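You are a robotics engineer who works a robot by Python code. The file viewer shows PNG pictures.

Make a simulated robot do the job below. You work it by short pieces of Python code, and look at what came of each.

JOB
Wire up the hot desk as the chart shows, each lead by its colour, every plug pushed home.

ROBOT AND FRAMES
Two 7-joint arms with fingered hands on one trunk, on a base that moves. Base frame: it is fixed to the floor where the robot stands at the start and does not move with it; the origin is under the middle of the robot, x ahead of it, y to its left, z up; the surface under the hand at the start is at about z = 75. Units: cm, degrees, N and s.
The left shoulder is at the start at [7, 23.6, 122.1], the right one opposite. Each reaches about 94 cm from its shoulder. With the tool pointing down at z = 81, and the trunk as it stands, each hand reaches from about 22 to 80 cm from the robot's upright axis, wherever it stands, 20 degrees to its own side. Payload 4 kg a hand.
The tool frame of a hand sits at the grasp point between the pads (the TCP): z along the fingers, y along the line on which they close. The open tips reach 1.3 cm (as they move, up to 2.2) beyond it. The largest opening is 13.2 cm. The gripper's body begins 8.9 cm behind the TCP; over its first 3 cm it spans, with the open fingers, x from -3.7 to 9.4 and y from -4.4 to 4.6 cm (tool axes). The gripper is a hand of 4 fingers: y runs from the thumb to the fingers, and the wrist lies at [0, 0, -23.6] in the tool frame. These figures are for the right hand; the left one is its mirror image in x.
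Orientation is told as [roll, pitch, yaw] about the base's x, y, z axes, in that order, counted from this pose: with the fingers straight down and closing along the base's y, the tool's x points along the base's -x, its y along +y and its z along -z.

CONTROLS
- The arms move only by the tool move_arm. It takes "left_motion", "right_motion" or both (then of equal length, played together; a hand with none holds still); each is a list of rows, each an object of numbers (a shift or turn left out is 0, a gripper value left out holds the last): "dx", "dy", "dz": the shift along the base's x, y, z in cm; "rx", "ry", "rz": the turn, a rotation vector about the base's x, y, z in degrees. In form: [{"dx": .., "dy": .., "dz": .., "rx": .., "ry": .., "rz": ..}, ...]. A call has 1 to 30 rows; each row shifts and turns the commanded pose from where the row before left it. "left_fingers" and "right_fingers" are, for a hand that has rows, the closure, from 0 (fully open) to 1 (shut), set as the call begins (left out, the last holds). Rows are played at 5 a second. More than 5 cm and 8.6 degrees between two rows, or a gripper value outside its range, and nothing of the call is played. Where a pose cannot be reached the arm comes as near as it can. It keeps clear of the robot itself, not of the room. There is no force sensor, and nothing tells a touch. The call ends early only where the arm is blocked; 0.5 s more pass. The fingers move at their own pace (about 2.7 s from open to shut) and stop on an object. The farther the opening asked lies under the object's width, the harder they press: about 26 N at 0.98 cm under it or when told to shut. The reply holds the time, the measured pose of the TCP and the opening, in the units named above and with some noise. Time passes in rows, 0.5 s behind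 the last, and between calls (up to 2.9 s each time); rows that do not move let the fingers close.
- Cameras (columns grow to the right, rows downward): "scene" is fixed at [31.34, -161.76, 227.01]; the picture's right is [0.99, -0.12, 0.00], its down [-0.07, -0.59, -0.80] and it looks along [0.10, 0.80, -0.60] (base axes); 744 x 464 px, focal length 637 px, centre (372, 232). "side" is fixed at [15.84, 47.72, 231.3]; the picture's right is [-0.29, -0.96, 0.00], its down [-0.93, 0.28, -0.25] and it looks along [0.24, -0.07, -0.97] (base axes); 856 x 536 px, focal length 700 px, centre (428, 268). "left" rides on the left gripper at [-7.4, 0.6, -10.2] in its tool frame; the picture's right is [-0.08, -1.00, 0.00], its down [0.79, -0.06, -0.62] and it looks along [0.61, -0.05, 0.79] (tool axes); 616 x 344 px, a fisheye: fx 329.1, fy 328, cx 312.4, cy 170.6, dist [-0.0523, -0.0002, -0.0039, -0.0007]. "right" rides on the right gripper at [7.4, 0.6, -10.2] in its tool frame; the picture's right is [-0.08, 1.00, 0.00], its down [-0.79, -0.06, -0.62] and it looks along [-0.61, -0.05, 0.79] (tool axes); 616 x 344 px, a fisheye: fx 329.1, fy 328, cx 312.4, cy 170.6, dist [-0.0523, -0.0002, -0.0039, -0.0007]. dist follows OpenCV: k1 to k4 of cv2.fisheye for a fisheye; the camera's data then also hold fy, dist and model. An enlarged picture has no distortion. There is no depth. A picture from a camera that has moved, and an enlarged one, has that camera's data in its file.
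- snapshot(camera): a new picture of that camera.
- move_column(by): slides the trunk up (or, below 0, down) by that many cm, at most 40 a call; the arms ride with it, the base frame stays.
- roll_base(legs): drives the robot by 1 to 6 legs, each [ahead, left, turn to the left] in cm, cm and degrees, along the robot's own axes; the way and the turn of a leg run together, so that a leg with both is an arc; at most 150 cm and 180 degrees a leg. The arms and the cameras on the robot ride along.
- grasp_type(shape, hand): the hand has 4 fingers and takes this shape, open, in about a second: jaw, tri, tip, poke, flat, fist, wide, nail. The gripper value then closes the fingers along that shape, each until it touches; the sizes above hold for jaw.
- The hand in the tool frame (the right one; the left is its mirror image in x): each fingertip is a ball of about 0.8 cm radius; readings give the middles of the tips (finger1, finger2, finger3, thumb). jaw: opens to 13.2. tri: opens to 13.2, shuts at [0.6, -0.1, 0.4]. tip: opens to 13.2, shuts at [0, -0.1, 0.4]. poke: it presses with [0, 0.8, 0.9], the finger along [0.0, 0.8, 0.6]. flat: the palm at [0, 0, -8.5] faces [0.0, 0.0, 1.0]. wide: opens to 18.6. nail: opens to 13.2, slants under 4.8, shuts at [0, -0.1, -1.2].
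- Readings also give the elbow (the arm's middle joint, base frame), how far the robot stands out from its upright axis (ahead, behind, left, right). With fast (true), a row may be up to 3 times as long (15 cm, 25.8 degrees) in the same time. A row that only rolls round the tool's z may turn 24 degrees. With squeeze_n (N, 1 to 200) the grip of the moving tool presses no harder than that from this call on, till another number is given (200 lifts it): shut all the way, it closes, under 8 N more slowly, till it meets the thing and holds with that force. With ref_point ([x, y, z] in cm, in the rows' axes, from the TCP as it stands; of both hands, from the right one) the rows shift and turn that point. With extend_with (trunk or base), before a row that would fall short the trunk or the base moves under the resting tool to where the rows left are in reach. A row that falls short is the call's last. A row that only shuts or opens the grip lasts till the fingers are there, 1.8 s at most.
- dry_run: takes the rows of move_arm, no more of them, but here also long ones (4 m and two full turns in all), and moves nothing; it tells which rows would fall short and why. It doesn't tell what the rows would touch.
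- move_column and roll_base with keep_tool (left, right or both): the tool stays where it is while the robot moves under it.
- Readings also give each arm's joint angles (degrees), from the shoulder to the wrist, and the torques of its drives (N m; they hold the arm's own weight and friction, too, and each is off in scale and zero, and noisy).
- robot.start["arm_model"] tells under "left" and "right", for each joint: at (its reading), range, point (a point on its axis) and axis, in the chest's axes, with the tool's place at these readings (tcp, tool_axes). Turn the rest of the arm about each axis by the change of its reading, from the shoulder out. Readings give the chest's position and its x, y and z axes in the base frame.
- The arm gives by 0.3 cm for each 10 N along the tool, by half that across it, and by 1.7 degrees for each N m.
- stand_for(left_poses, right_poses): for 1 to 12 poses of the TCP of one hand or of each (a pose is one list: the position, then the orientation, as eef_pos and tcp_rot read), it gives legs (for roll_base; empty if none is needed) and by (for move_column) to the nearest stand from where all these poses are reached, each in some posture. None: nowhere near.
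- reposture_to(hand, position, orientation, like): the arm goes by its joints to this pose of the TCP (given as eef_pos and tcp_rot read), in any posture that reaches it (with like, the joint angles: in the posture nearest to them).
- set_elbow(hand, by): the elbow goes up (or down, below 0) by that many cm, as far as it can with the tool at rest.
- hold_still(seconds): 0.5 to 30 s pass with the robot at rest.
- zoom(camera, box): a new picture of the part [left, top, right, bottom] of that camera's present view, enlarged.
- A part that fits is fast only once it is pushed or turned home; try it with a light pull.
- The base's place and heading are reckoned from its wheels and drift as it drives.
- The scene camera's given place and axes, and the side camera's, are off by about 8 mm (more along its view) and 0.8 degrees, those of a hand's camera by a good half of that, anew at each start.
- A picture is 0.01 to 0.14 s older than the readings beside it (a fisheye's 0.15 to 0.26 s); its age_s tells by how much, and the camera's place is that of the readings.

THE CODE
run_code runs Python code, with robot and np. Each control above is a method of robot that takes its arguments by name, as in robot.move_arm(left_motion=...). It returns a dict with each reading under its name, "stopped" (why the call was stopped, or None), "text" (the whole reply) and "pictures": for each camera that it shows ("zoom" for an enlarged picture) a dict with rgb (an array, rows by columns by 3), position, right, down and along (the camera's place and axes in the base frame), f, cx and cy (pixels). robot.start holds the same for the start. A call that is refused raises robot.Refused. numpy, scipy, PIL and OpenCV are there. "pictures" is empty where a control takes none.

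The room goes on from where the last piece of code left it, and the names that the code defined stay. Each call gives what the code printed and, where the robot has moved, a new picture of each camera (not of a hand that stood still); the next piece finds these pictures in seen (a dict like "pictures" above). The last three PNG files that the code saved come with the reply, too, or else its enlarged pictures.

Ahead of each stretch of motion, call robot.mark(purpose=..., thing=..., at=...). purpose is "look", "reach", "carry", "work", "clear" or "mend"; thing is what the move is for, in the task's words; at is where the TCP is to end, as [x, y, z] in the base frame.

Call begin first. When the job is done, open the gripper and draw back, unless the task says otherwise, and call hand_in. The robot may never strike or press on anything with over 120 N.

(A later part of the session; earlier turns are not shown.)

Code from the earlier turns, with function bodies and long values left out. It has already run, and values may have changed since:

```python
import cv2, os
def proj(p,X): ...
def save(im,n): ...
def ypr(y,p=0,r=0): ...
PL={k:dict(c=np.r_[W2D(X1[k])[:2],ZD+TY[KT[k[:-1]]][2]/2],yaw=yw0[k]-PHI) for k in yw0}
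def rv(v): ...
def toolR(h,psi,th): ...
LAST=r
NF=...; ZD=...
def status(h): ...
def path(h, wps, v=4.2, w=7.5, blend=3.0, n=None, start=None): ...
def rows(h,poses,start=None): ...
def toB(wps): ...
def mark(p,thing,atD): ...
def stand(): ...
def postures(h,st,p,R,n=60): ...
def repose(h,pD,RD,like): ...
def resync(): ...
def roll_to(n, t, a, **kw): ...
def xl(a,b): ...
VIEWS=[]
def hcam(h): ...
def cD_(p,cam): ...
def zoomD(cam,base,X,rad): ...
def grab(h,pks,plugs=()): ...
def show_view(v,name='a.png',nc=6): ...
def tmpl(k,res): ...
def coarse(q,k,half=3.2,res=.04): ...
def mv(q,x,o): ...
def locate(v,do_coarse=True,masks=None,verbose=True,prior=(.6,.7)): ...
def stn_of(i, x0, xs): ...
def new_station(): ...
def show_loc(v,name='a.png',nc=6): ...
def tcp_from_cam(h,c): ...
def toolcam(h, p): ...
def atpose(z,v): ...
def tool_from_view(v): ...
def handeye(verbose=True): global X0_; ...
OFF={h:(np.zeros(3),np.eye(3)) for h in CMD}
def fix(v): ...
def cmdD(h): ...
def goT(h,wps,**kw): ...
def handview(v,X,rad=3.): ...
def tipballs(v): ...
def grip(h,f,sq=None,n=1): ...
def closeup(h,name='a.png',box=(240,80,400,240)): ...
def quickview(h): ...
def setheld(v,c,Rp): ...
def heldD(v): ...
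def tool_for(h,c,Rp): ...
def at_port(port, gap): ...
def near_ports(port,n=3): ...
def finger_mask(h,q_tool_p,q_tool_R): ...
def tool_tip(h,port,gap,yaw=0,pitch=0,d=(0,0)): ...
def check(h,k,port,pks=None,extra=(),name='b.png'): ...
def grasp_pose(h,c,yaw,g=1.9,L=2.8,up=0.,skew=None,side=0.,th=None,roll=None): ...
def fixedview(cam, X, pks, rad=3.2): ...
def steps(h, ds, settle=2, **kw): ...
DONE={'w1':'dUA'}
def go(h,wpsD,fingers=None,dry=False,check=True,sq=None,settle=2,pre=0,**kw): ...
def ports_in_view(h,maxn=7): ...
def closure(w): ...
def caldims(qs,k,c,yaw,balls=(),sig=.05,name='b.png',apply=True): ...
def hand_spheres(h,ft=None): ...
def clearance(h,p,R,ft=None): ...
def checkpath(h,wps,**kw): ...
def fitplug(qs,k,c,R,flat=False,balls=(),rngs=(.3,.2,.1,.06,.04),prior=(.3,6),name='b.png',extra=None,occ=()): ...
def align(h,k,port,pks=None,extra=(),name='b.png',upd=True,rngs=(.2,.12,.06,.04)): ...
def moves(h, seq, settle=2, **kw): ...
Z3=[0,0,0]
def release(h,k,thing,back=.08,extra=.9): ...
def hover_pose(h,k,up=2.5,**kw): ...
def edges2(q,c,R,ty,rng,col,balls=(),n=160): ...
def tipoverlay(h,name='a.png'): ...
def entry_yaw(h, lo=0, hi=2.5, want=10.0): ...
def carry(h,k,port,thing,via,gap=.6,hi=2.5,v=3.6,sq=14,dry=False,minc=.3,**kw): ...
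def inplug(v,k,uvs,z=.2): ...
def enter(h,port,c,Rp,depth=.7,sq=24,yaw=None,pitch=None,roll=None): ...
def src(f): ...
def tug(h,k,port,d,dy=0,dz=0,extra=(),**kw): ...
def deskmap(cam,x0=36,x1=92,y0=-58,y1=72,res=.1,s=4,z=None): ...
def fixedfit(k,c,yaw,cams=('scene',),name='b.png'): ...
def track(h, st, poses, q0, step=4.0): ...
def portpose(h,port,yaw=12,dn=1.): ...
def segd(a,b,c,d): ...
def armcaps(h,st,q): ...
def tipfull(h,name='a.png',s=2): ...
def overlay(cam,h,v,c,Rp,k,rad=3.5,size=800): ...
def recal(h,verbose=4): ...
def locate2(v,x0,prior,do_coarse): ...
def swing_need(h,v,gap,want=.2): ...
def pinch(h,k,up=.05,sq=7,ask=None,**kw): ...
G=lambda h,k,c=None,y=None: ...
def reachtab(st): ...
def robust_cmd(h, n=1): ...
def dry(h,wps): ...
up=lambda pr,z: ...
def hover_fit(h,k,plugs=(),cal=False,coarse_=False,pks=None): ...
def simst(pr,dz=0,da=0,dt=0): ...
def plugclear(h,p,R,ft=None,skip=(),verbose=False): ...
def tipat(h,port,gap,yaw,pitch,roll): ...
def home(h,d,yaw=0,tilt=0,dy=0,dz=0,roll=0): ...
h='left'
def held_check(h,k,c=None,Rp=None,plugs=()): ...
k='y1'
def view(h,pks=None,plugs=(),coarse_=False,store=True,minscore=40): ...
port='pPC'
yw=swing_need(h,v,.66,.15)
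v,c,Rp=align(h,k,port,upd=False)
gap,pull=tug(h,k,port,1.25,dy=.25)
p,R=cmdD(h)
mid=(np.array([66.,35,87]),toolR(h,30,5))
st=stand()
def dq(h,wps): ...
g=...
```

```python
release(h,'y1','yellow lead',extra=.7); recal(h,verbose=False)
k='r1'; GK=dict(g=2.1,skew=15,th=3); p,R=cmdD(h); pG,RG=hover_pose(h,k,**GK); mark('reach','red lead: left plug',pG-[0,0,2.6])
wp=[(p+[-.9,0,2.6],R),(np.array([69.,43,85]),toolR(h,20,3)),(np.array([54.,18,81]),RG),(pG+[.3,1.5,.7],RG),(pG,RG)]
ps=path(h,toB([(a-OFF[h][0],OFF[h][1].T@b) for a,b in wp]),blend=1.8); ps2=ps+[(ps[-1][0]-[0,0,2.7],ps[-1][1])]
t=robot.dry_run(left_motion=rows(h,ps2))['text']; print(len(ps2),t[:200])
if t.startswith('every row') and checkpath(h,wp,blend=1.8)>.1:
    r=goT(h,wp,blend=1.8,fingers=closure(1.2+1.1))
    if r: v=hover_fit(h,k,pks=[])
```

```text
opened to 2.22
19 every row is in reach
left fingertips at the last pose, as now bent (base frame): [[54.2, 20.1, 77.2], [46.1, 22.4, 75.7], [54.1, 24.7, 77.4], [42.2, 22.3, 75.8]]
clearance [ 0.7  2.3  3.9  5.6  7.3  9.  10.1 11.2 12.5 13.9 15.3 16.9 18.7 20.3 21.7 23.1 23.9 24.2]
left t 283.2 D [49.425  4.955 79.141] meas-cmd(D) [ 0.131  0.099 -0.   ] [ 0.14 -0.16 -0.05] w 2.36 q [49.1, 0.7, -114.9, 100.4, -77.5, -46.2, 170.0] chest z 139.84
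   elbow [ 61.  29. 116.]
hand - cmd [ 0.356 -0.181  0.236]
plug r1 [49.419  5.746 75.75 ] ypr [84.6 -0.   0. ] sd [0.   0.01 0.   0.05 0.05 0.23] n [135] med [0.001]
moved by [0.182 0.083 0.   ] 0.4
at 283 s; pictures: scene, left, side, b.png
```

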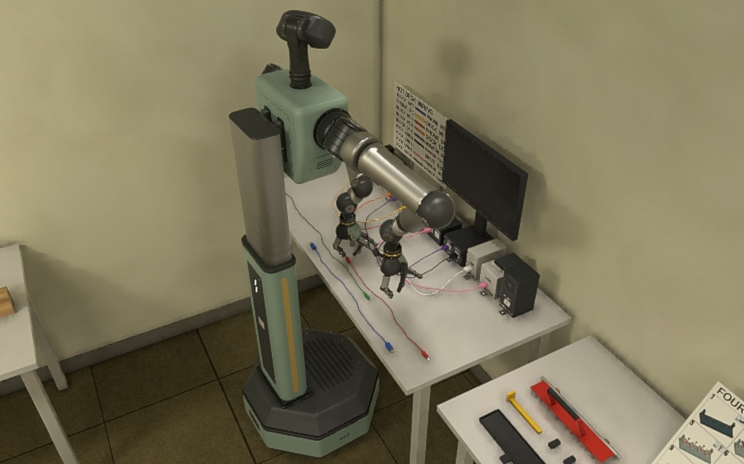

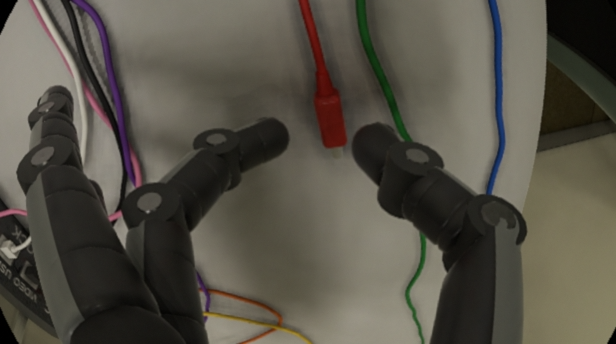

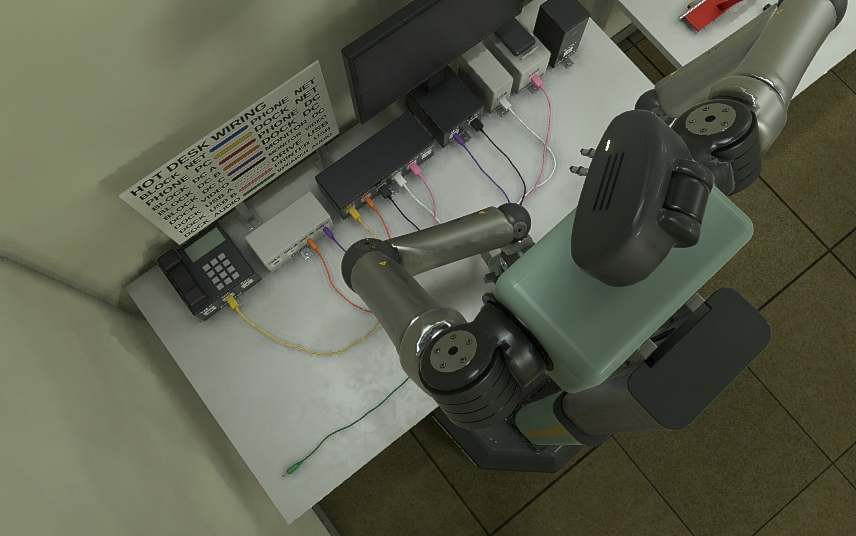

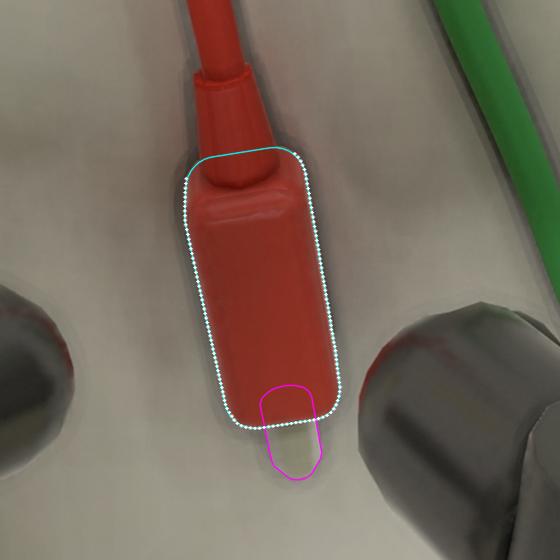

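```python
def cablepts(v,k,col,rad=5.,res=.05,z=.2):
    c=PL[k]['c']; Rp=ypr(PL[k]['yaw']); q=handview(v,c,rad=rad+.5); a=np.arange(-rad,rad,res); xx,yy=np.meshgrid(-a,-a,indexing='ij')
    uv=proj(q,np.r_[c[:2],ZD+z]+xx[...,None]*Rp[:,0]+yy[...,None]*Rp[:,1]).astype(np.float32); im=cv2.remap(q['rgb'],uv[...,0],uv[...,1],cv2.INTER_LINEAR)
    im=cv2.resize(im,None,fx=3,fy=3); s=3/res
    for i in range(-int(rad)+1,int(rad)):
        cv2.line(im,(int((rad-i)*s),0),(int((rad-i)*s),im.shape[0]),(255,255,255) if i else (255,0,0),1); cv2.line(im,(0,int((rad-i)*s)),(im.shape[1],int((rad-i)*s)),(255,255,255) if i else (255,0,0),1)
    return im,s
def landing(v,k,name='a.png',rad=5.,**kw):
    im,s=cablepts(v,k,None,rad); h=v['h']; pG,RG=grasp_pose(h,PL[k]['c'],PL[k]['yaw'],**kw); t=LAST[h+'_fingertips']; Rp=ypr(PL[k]['yaw'])
    for i,r in((1,.8),(3,.9)):
        b=Rp.T@(pG+RG@np.array(t[i])-PL[k]['c']); cv2.circle(im,(int((rad-b[1])*s),int((rad-b[0])*s)),int(r*s),(0,255,255),2); print(b.round(2))
    save(im,name)
landing(v,k,side=-.2,**GK)
```

```text
[-1.28 -2.21  0.32]
[-0.2   1.78  0.45]
at 283 s; pictures: a.png
```

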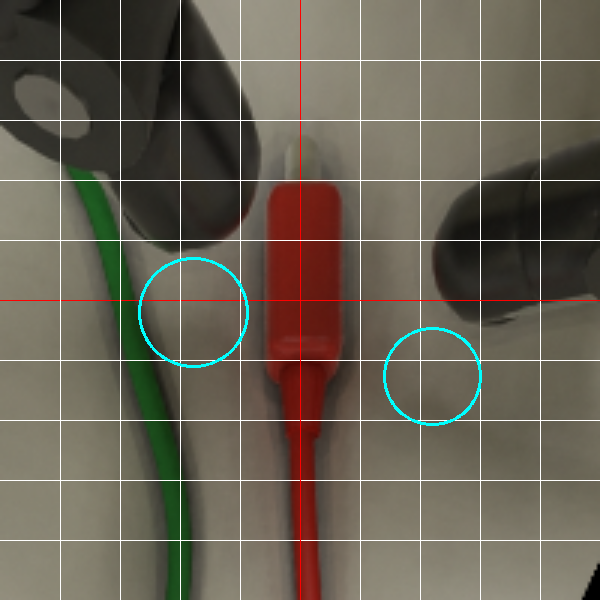

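```python
o=pinch(h,k,up=.05,ask=.6,side=-.28,**GK)
if o: v,c,Rp=o
```

```text
left t 284.5 D [49.539  5.342 76.611] meas-cmd(D) [0.134 0.249 0.156] [ 0.21  0.31 -0.14] w 2.47 q [48.1, 1.8, -116.8, 96.6, -70.5, -46.0, 163.4] chest z 139.77
   elbow [ 60.  29. 116.]
left t 285.2 D [49.565  5.299 76.631] meas-cmd(D) [0.16  0.207 0.176] [ 0.02  0.38 -0.14] w 1.34 q [48.1, 1.8, -116.8, 96.7, -70.6, -45.8, 163.4] chest z 139.75
[[-2.29, 10.24, -1.17], [0.01, 1.38, 0.49], [2.33, 10.22, -1.19], [-0.01, -1.66, 0.3]] [15.91, -3.05, 6.72, 1.34, 0.61, -0.72, 0.01]
[[-2.29, 9.7, -0.79], [-0.02, 1.09, 0.44], [2.29, 9.72, -0.74], [-0.08, -1.52, 0.28]] 1.16
hand - cmd [-0.212  0.009  0.084] tips over desk [2.22, 1.03, 2.37, 1.17]
plug r1 [49.47   5.535 75.693] ypr [83.1  0.6  0. ] sd [0.01 0.06 0.09 2.62 2.12 0.69] n [82] med [0.003]
in tool [ 0.47  -0.229  0.934] rel ypr [13.6 -1.8 -0.1]
tips in plug [array([-0.81, -1.16,  0.47]), array([-0.26,  1.39,  0.44])]
at 286 s; pictures: scene, left, side, b.png
```

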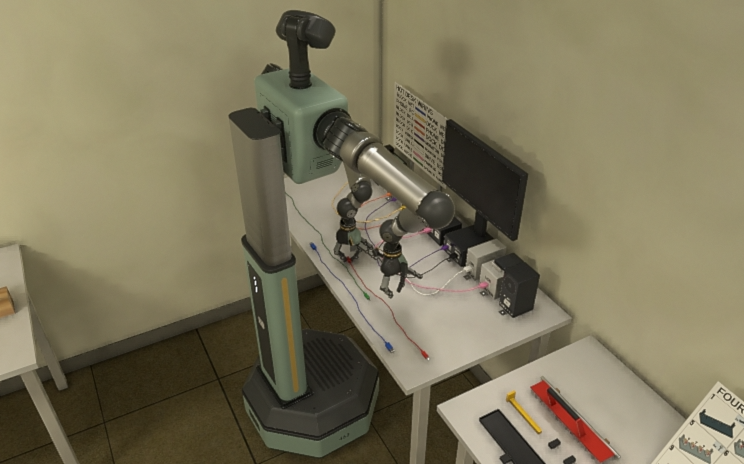

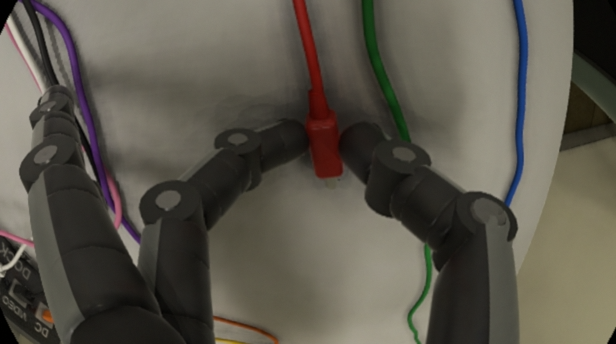

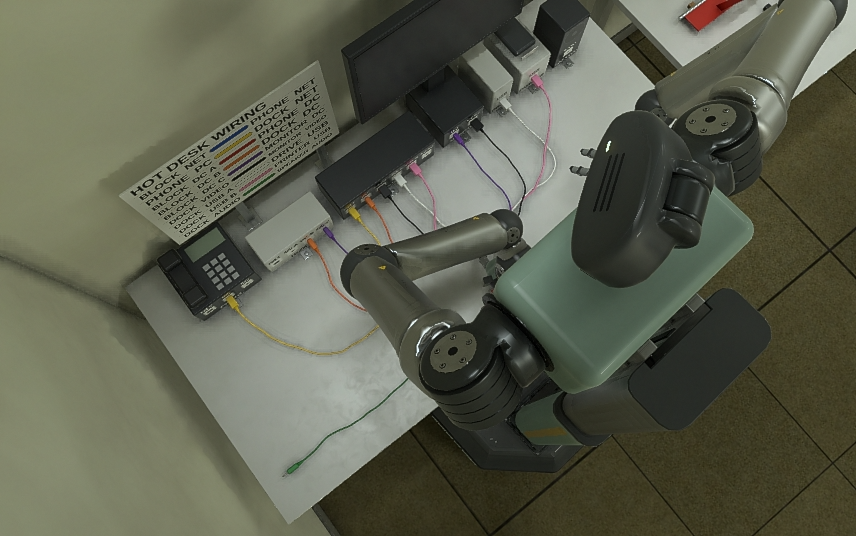

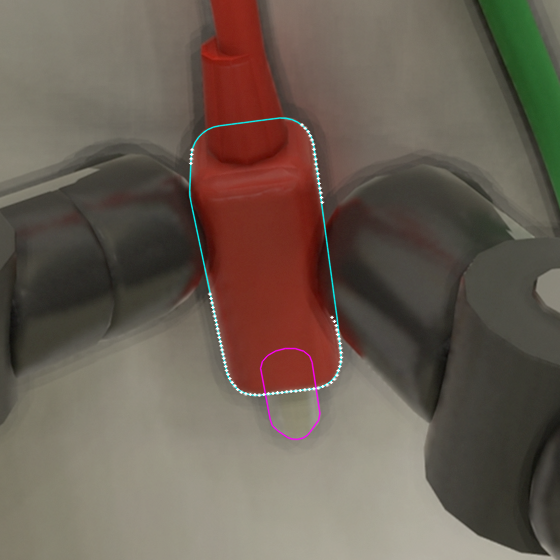

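```python
port='pDC'; via=[(49.6,6.8,78.4,82),(51,25,80,72),(56,46,80.6,55),(69,54,81.8,15),(78.3,49.5,80.1,0)]
track(h,stand(),[(str(i),tool_for(h,np.array(a[:3],float),ypr(a[3]))) for i,a in enumerate(via)],LAST['left_joint angles'])
r=carry(h,k,port,'red lead: plug to PHONE DC',via=via,pre=1,v=4.0)
if r: v,c,Rp=align(h,k,port); VIEWS.append(v); plugclear(h,*tool_from_view(v),verbose=True)
```

```text
0      [  50.    3. -114.  102.  -78.  -45.  168.] err 0.0 margin 4 elbow [ 61.  30. 116.]
1      [  59.   36. -122.  121.  -58.  -49.  134.] err 0.0 margin 23 elbow [ 58.  49. 123.]
2      [  68.   72. -125.  115.  -37.  -30.   68.] err 0.0 margin 22 elbow [ 44.  62. 133.]
3      [  75.   66. -121.   91.  -42.   -8.   21.] err 0.0 margin 26 elbow [ 48.  61. 134.]
4      [  74.   50. -119.   75.  -44.   -1.   10.] err 0.0 margin 28 elbow [ 56.  56. 132.]
clearance [24.  24.  23.8 23.6 23.4 23.2 22.7 22.  21.4 20.7 20.1 19.4 18.  16.6 15.4 14.2 13.1 11.3  8.6  5.1  2.4  1.3]
left t 290.9 D [80.688 49.518 80.211] meas-cmd(D) [0.176 0.242 0.042] [-0.01  0.2   0.15] w 1.0 q [74.2, 44.8, -122.0, 68.2, -42.8, 4.2, 10.9] chest z 139.56
   elbow [ 59.  54. 131.]
left dev [ 0.054 -0.01  -0.008  0.058 -0.009 -0.007] sd [0.037 0.028 0.037 0.063 0.189 0.054] med 0.15 scores [79, 78, 64] {'pDC': 41, 'pNET': 42, 'pPC': 11, 'bC': 24}
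hand - cmd [-0.166  0.308 -0.159]
plug r1 [81.188 49.5   79.235] ypr [-5.4  0.2  2. ] sd [0.06 0.01 0.1  1.64 2.99 0.38] n [75] med [0.002]
in tool [ 0.47  -0.178  0.863] rel ypr [ 8.1 -2.1  2.6]
TIP - PORT [-0.787  0.034 -0.101]  front-face gap 1.732  hand clearance 1.48
tips in plug [array([-0.68, -1.1 ,  0.5 ]), array([-0.27,  1.29,  0.38])] [0.22, -0.08]
{'pPC': (1.09, 17)}
at 291 s; pictures: scene, left, side, b.png
```

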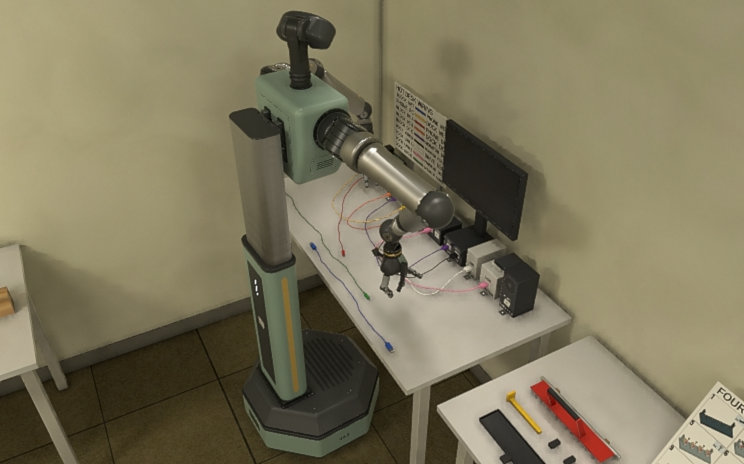

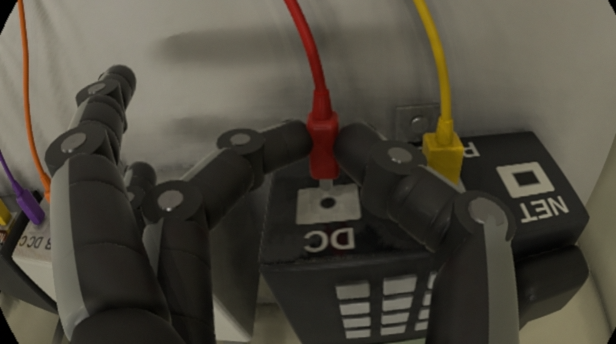

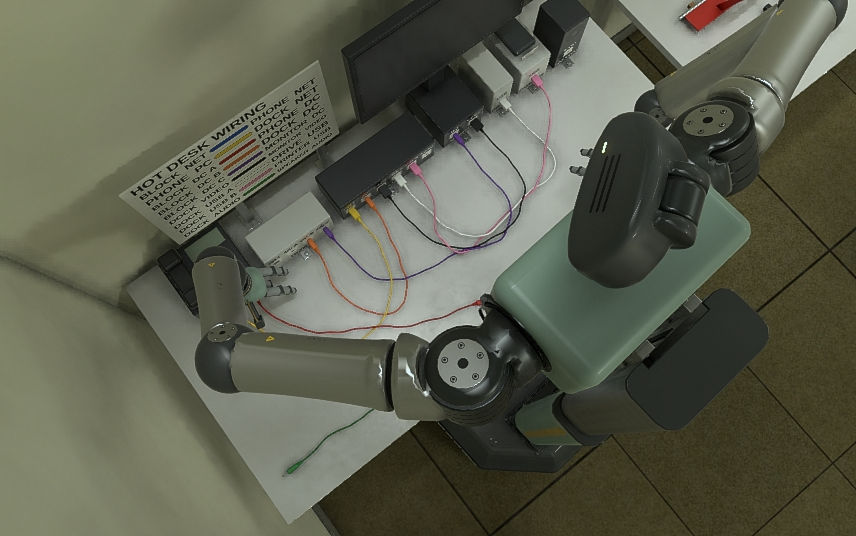

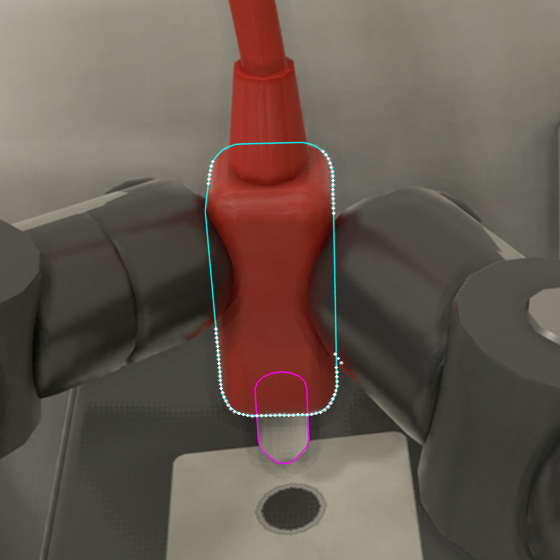

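```python
mark('work','red lead: push the plug into PHONE DC',cmdD(h)[0]+[1.75,-.2,.1])
enter(h,port,c,Rp,yaw=-2,pitch=-1)
v,c,Rp=align(h,k,port,upd=False); plugclear(h,*tool_from_view(v),verbose=True)
def best_adj(h,v,gap):
    p,R=tool_from_view(v); o=np.array([0,-.2,.45]); s=1 if h=='right' else -1
    for tl in(0,2,4):
        print('tilt',tl,[(yw,round(float(clearance(h,p+R@o-(rv([0,-tl,s*yw])@R)@o+[gap+.12,0,0],rv([0,-tl,s*yw])@R)),2)) for yw in(0,1,2,3,4,6)])
best_adj(h,v,NF-(c+Rp[:,0]*1.4)[0])
```

```text
left t 292.5 D [81.92  49.422 80.242] meas-cmd(D) [-0.056  0.348  0.031] [-0.21  0.11 -0.  ] w 0.99 q [73.4, 44.1, -120.5, 66.5, -42.5, 4.0, 13.2] chest z 139.6
left dev [-0.035 -0.027 -0.056 -0.02  -0.042 -0.043] sd [0.046 0.028 0.044 0.063 0.25  0.05 ] med 0.17 scores [88, 89, 88] {'pDC': 27, 'bNET': 14, 'pNET': 42, 'pPC': 10, 'bB': 10, 'bC': 32}
hand - cmd [-0.36   0.087 -0.035]
plug r1 [82.263 49.369 79.304] ypr [-3.1 -0.5  2.5] sd [0.08 0.01 0.13 2.22 3.95 0.62] n [73] med [0.002]
in tool [ 0.44  -0.126  0.811] rel ypr [ 7.2 -1.6  3.3]
TIP - PORT [ 0.296 -0.003 -0.005]  front-face gap 0.653  hand clearance 0.53
tips in plug [array([-0.62, -1.06,  0.46]), array([-0.32,  1.29,  0.28])] [2.23, -0.22]
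{'pPC': (1.13, 17)}
tilt 0 [(0, -0.24), (1, -0.13), (2, -0.21), (3, -0.29), (4, -0.38), (6, -0.55)]
tilt 2 [(0, -0.13), (1, -0.0), (2, -0.06), (3, -0.15), (4, -0.23), (6, -0.4)]
tilt 4 [(0, -0.05), (1, 0.08), (2, 0.08), (3, -0.0), (4, -0.09), (6, -0.26)]
at 293 s; pictures: scene, left, side, b.png
```

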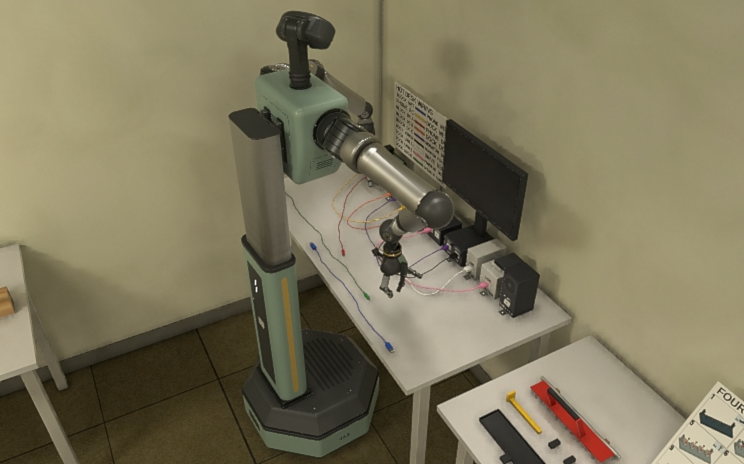

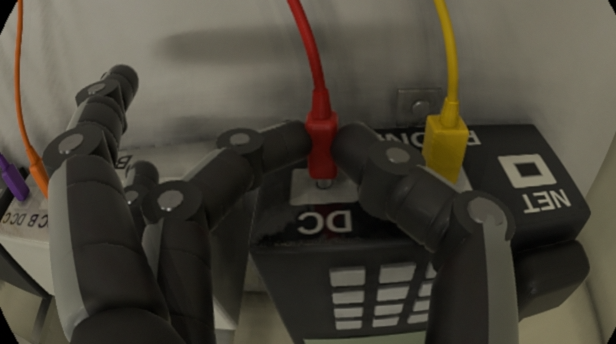

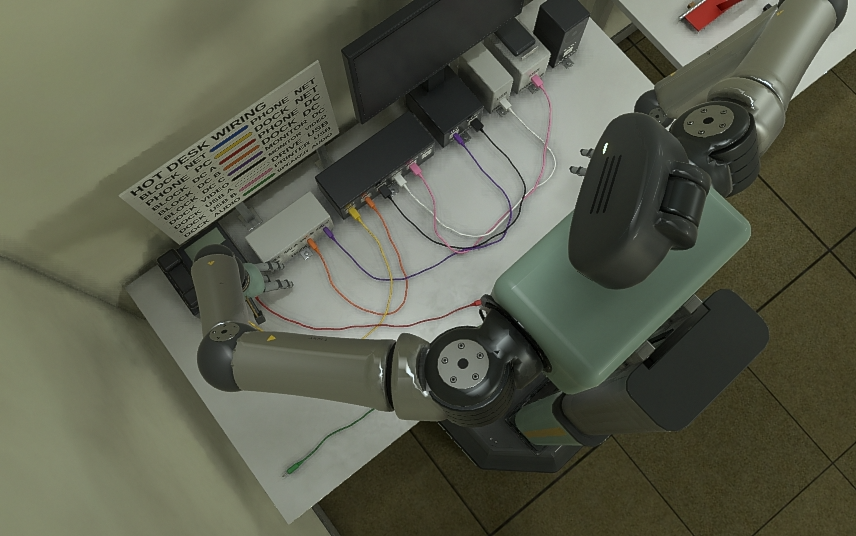

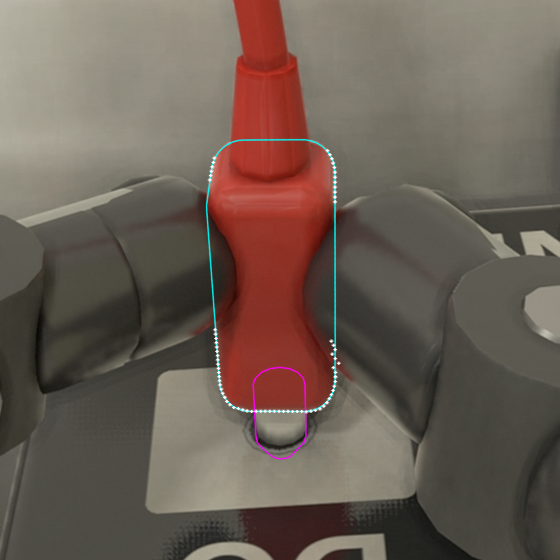

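```python
home(h,1.42,yaw=1.5,tilt=5,dy=-.25,dz=.04)
v,c,Rp=align(h,k,port,upd=False)
```

```text
left t 294.2 D [82.181 49.479 79.922] meas-cmd(D) [-1.172  0.654 -0.321] [0.35 1.13 0.14] w 1.04 q [72.5, 46.0, -120.2, 69.3, -38.3, 0.1, 11.8] chest z 139.52
[[-2.24, 7.82, 0.25], [0.01, 1.05, 0.39], [2.34, 7.8, 0.44], [-0.06, -1.21, 0.2]] [41.97, -1.68, 20.86, -2.51, 9.21, -1.22, -0.12]
left dev [ 0.041  0.    -0.04  -0.05  -0.02   0.028] sd [0.036 0.029 0.037 0.062 0.204 0.056] med 0.14 scores [74, 74, 74] {'pDC': 23, 'pNET': 41, 'pPC': 11, 'bC': 28}
hand - cmd [-1.471  0.377 -0.335]
plug r1 [82.465 49.38  79.119] ypr [-3.4 -5.8  5.2] sd [0.1  0.01 0.13 2.37 4.02 0.81] n [67] med [0.002]
in tool [ 0.335 -0.076  0.752] rel ypr [ 8.2 -2.8  5. ]
TIP - PORT [ 0.485 -0.004  0.028]  front-face gap 0.458  hand clearance 0.59
tips in plug [array([-0.5 , -1.03,  0.45]), array([-0.24,  1.21,  0.24])] [9.21, -1.22]
at 294 s; pictures: scene, left, side, b.png
```

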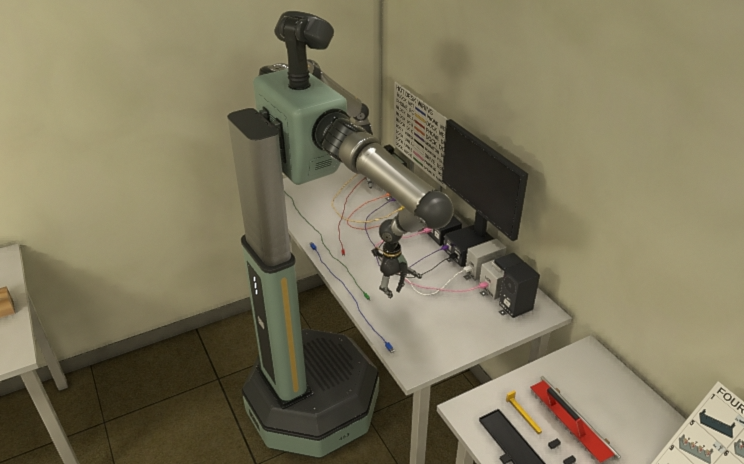

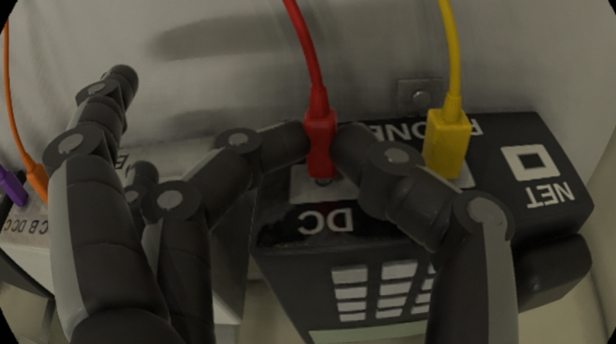

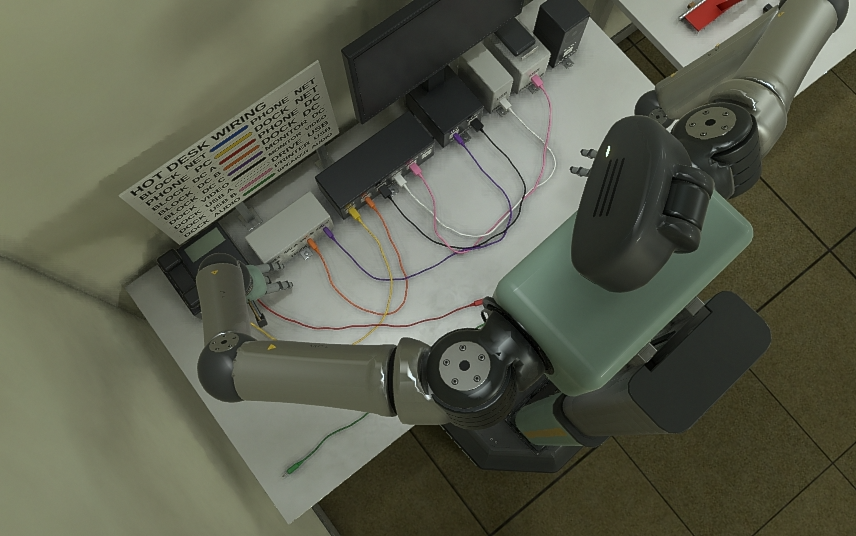

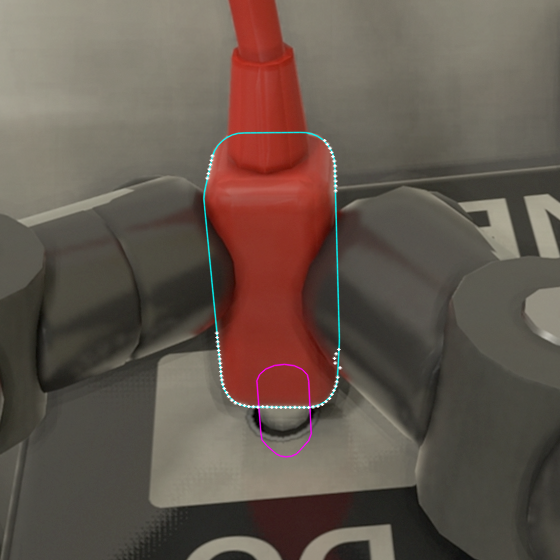

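```python
mark('mend','red lead: level the plug in PHONE DC',cmdD(h)[0]+[-.7,0,.2])
moves(h,[([-.4,.05,.08],Z3),([-.35,.03,.14],[0,.8,0])])
v,c,Rp=align(h,k,port,upd=False)
```

```text
left t 295.2 D [82.398 49.295 80.202] meas-cmd(D) [-0.211  0.389 -0.263] [0.01 0.61 0.28] w 1.04 q [73.0, 46.4, -119.9, 69.8, -39.0, 0.4, 11.9] chest z 139.63
[[-2.24, 7.82, 0.25], [0.01, 1.05, 0.39], [2.34, 7.8, 0.44], [-0.06, -1.21, 0.2]] [31.24, 0.91, 12.68, -1.28, 3.11, 0.14, -0.1]
left dev [ 0.104 -0.026 -0.036  0.03  -0.011 -0.039] sd [0.034 0.03  0.034 0.061 0.187 0.054] med 0.12 scores [93, 92, 92] {'pDC': 18, 'bNET': 14, 'pNET': 42, 'pPC': 15, 'bB': 8, 'bC': 31}
hand - cmd [-0.395  0.214 -0.263]
plug r1 [82.861 49.33  79.33 ] ypr [-2.3 -0.4  5.8] sd [0.1  0.01 0.14 3.02 3.36 0.77] n [63] med [0.002]
in tool [ 0.383 -0.125  0.839] rel ypr [9.3 2.3 6.1]
TIP - PORT [ 0.895 -0.009  0.017]  front-face gap 0.054  hand clearance 0.25
tips in plug [array([-0.61, -1.05,  0.5 ]), array([-0.32,  1.18,  0.28])] [3.11, 0.14]
at 295 s; pictures: scene, left, side, b.png
```

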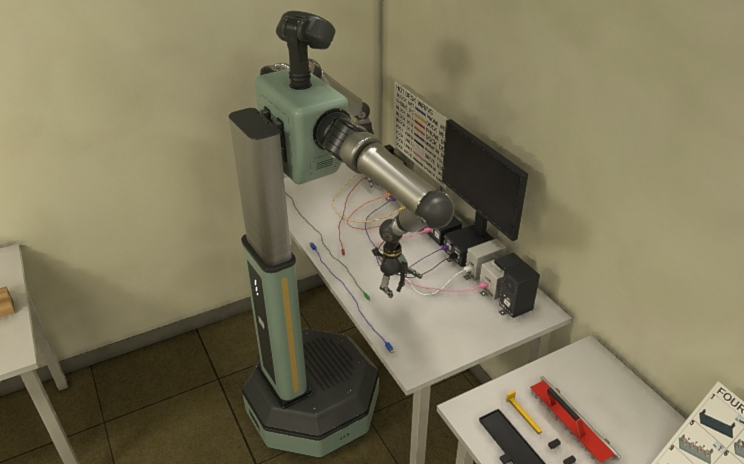

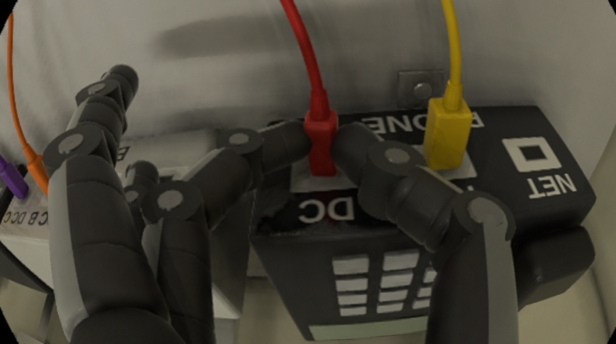

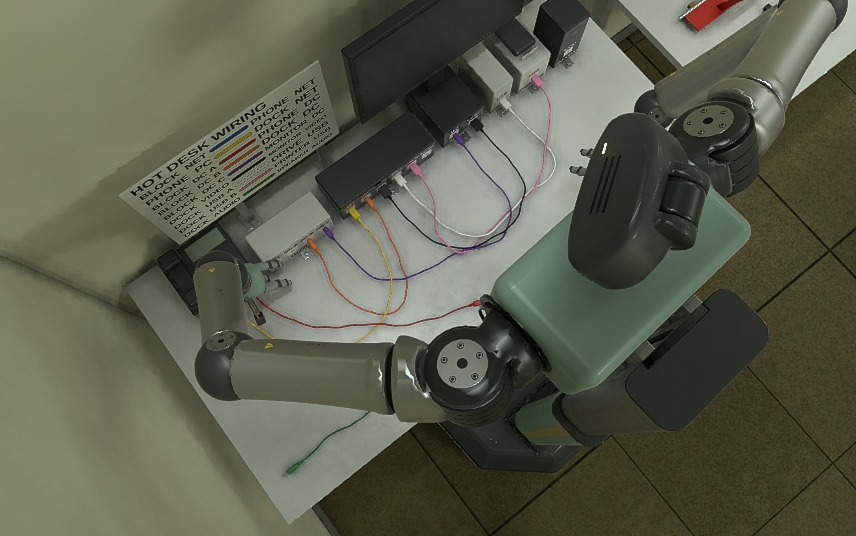

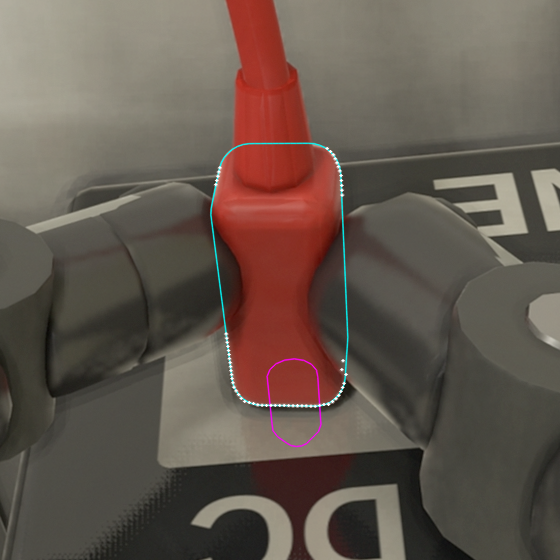

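```python
mark('work','red lead: push the plug home in PHONE DC',cmdD(h)[0]+[.1,0,0])
moves(h,[([.28,-.03,-.06],Z3),([.27,-.03,-.06],Z3)])
v,c,Rp=align(h,k,port,upd=False)
gap,pull=tug(h,k,port,1.22,dy=.18,dz=-.06); print(gap,pull)
a,Pside=deskmap('side'); b,Pscene=deskmap('scene'); save(np.vstack([a,b]),'a.png')
```

```text
left t 296.1 D [82.559 49.349 80.162] meas-cmd(D) [-0.599  0.503 -0.183] [-0.03  0.92  0.37] w 1.04 q [72.8, 45.6, -119.8, 68.6, -39.4, 1.0, 11.9] chest z 139.49
[[-2.24, 7.82, 0.25], [0.01, 1.05, 0.39], [2.34, 7.8, 0.44], [-0.06, -1.21, 0.2]] [35.3, -0.34, 15.91, -2.23, 5.61, -0.49, -0.11]
left dev [-0.041 -0.01  -0.061 -0.009 -0.074  0.045] sd [0.071 0.03  0.067 0.061 0.412 0.053] med 0.15 scores [93, 93, 93] {'pDC': 20, 'bNET': 17, 'pNET': 42, 'pPC': 14, 'bB': 8, 'bC': 29}
hand - cmd [-0.881  0.271 -0.15 ]
plug r1 [82.883 49.32  79.332] ypr [-2.  -0.1  6. ] sd [0.1  0.01 0.13 2.84 3.2  0.68] n [64] med [0.002]
in tool [ 0.351 -0.111  0.822] rel ypr [9.4 2.3 6.3]
TIP - PORT [ 0.918 -0.008  0.006]  front-face gap 0.031  hand clearance 0.16
tips in plug [array([-0.58, -1.04,  0.49]), array([-0.28,  1.19,  0.26])] [5.61, -0.49]
left t 297.2 D [82.499 49.146 80.212] meas-cmd(D) [ 0.561  0.121 -0.073] [-0.14 -0.08  0.18] w 1.04 q [72.8, 47.2, -119.6, 70.7, -38.4, -0.4, 11.8] chest z 139.61
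[[-2.24, 7.82, 0.25], [0.01, 1.05, 0.39], [2.34, 7.8, 0.44], [-0.06, -1.21, 0.2]] [23.88, 3.63, 7.03, -0.2, -0.42, 0.5, -0.14]
left dev [ 0.098  0.012  0.011  0.047 -0.056  0.027] sd [0.056 0.028 0.054 0.06  0.323 0.053] med 0.16 scores [90, 74, 71] {'pDC': 18, 'bNET': 14, 'pNET': 42, 'pPC': 13, 'bB': 9, 'bC': 28}
hand - cmd [ 0.232  0.077 -0.083]
plug r1 [82.893 49.315 79.307] ypr [-1.9 -0.7  5.9] sd [0.1  0.01 0.13 2.84 3.35 0.77] n [65] med [0.002]
in tool [ 0.445 -0.143  0.875] rel ypr [9.6 2.5 6.4]
TIP - PORT [ 0.928 -0.007  0.006]  front-face gap 0.022  hand clearance 0.3
tips in plug [array([-0.69, -1.04,  0.53]), array([-0.38,  1.18,  0.3 ])] [-0.42, 0.5]
0.021845610751100253 0.23165288773192572
at 297 s; pictures: scene, side, b.png, c.png, a.png
```

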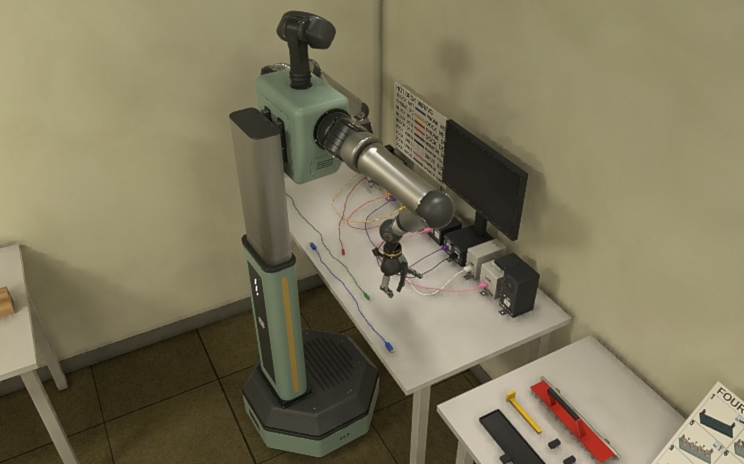

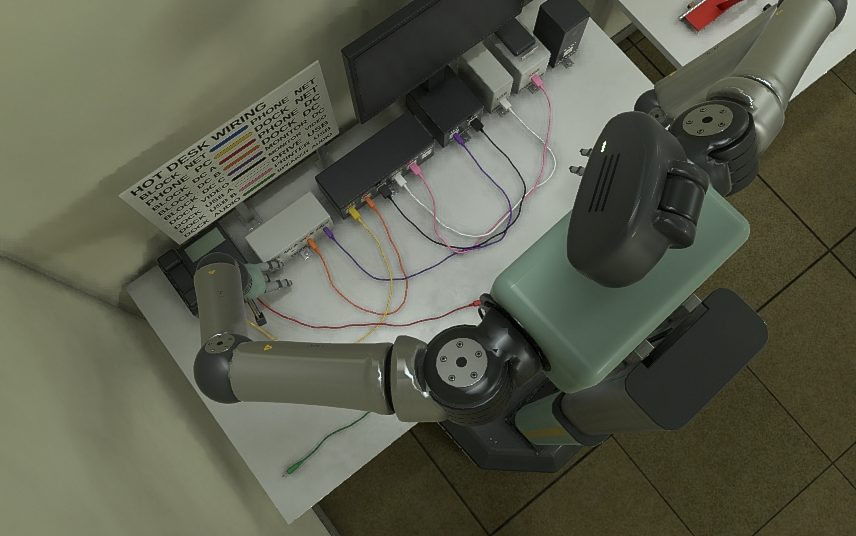

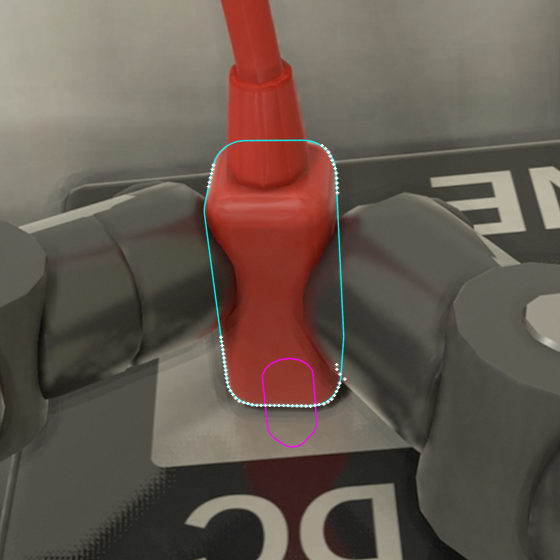

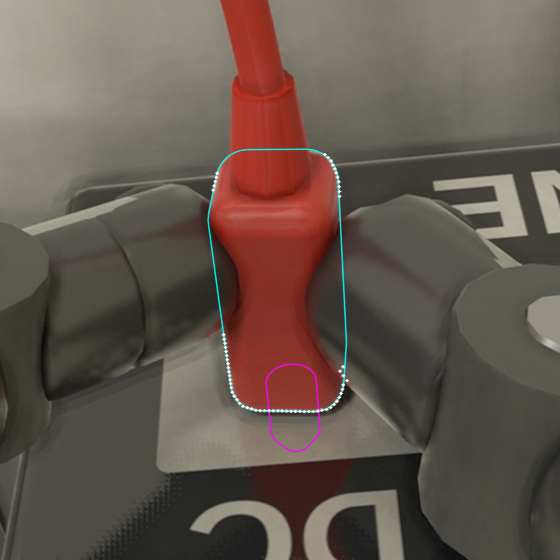

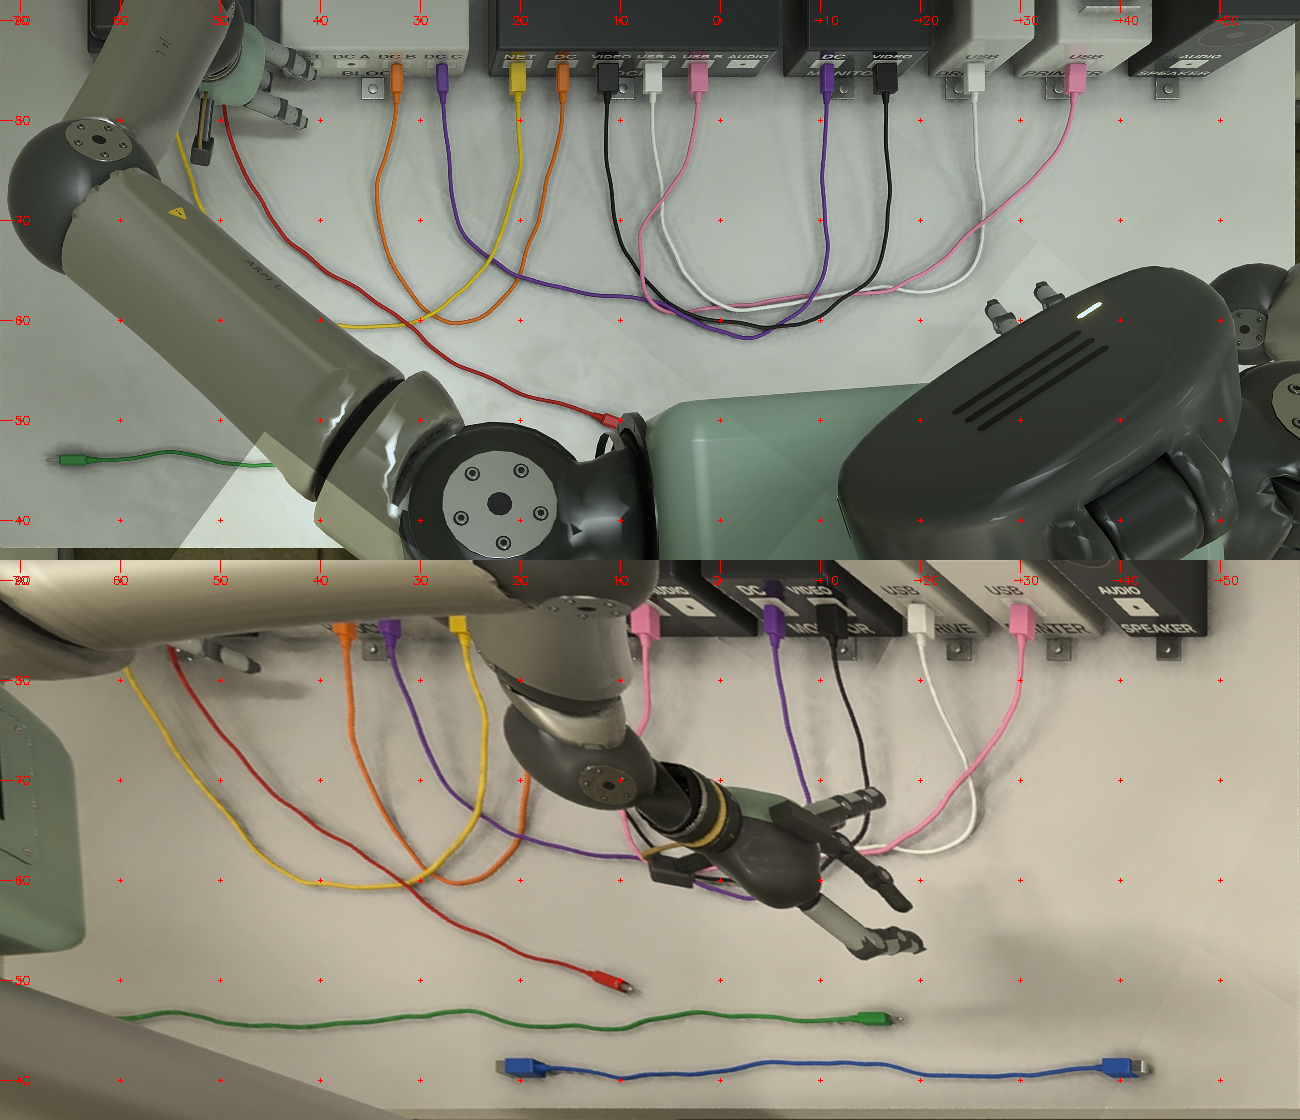

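```python
DONE['r1']='pDC'; fixedfit('r2',[49.8,10.6],-113,cams=('scene',),name='c.png')
release(h,'r1','red lead',extra=.7); recal(h,verbose=False)
k='r2'; GK=dict(g=2.15,skew=13,th=7,roll=2); p,R=cmdD(h); pG,RG=hover_pose(h,k,**GK); mark('reach','red lead: free plug',pG-[0,0,2.6])
wp=[(p+[-.9,0,2.8],R),(np.array([68.,34,86.5]),toolR(h,-55,7)),(pG+[1.2,1.2,4],RG),(pG,RG)]
if checkpath(h,wp,blend=1.8)>.1:
    r=goT(h,wp,blend=1.8,fingers=closure(1.2+1.1))
    if r: v=hover_fit(h,k,pks=[]); landing(v,k,**GK)
```

```text
plug r2 [49.735 10.636 75.749] ypr [-112.   -0.    0.] sd [0.02 0.04 0.   0.05 0.05 0.68] n [123] med [0.025]
opened to 1.85
clearance [ 0.9  2.1  4.   5.9  7.8  9.6 11.4 13.  14.1 15.4 16.8 18.4 20.4 22.1 23.9 25.8 27.6 27.8 27.9]
left t 304.6 D [50.006 11.439 79.093] meas-cmd(D) [0.153 0.203 0.03 ] [-0.06 -0.01  0.03] w 2.27 q [62.1, 14.3, -126.8, 110.8, -51.5, -34.5, -39.0] chest z 139.77
   elbow [ 64.  38. 122.]
hand - cmd [ 0.097  0.164 -0.058]
plug r2 [49.72  10.735 75.749] ypr [-110.9    0.    -0. ] sd [0.01 0.01 0.   0.05 0.05 0.27] n [135] med [0.004]
moved by [-0.016  0.099 -0.001] 1.2
[-1.19 -1.93  0.31]
[-0.35  1.96  0.3 ]
at 305 s; pictures: scene, left, side, c.png, b.png, a.png
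```

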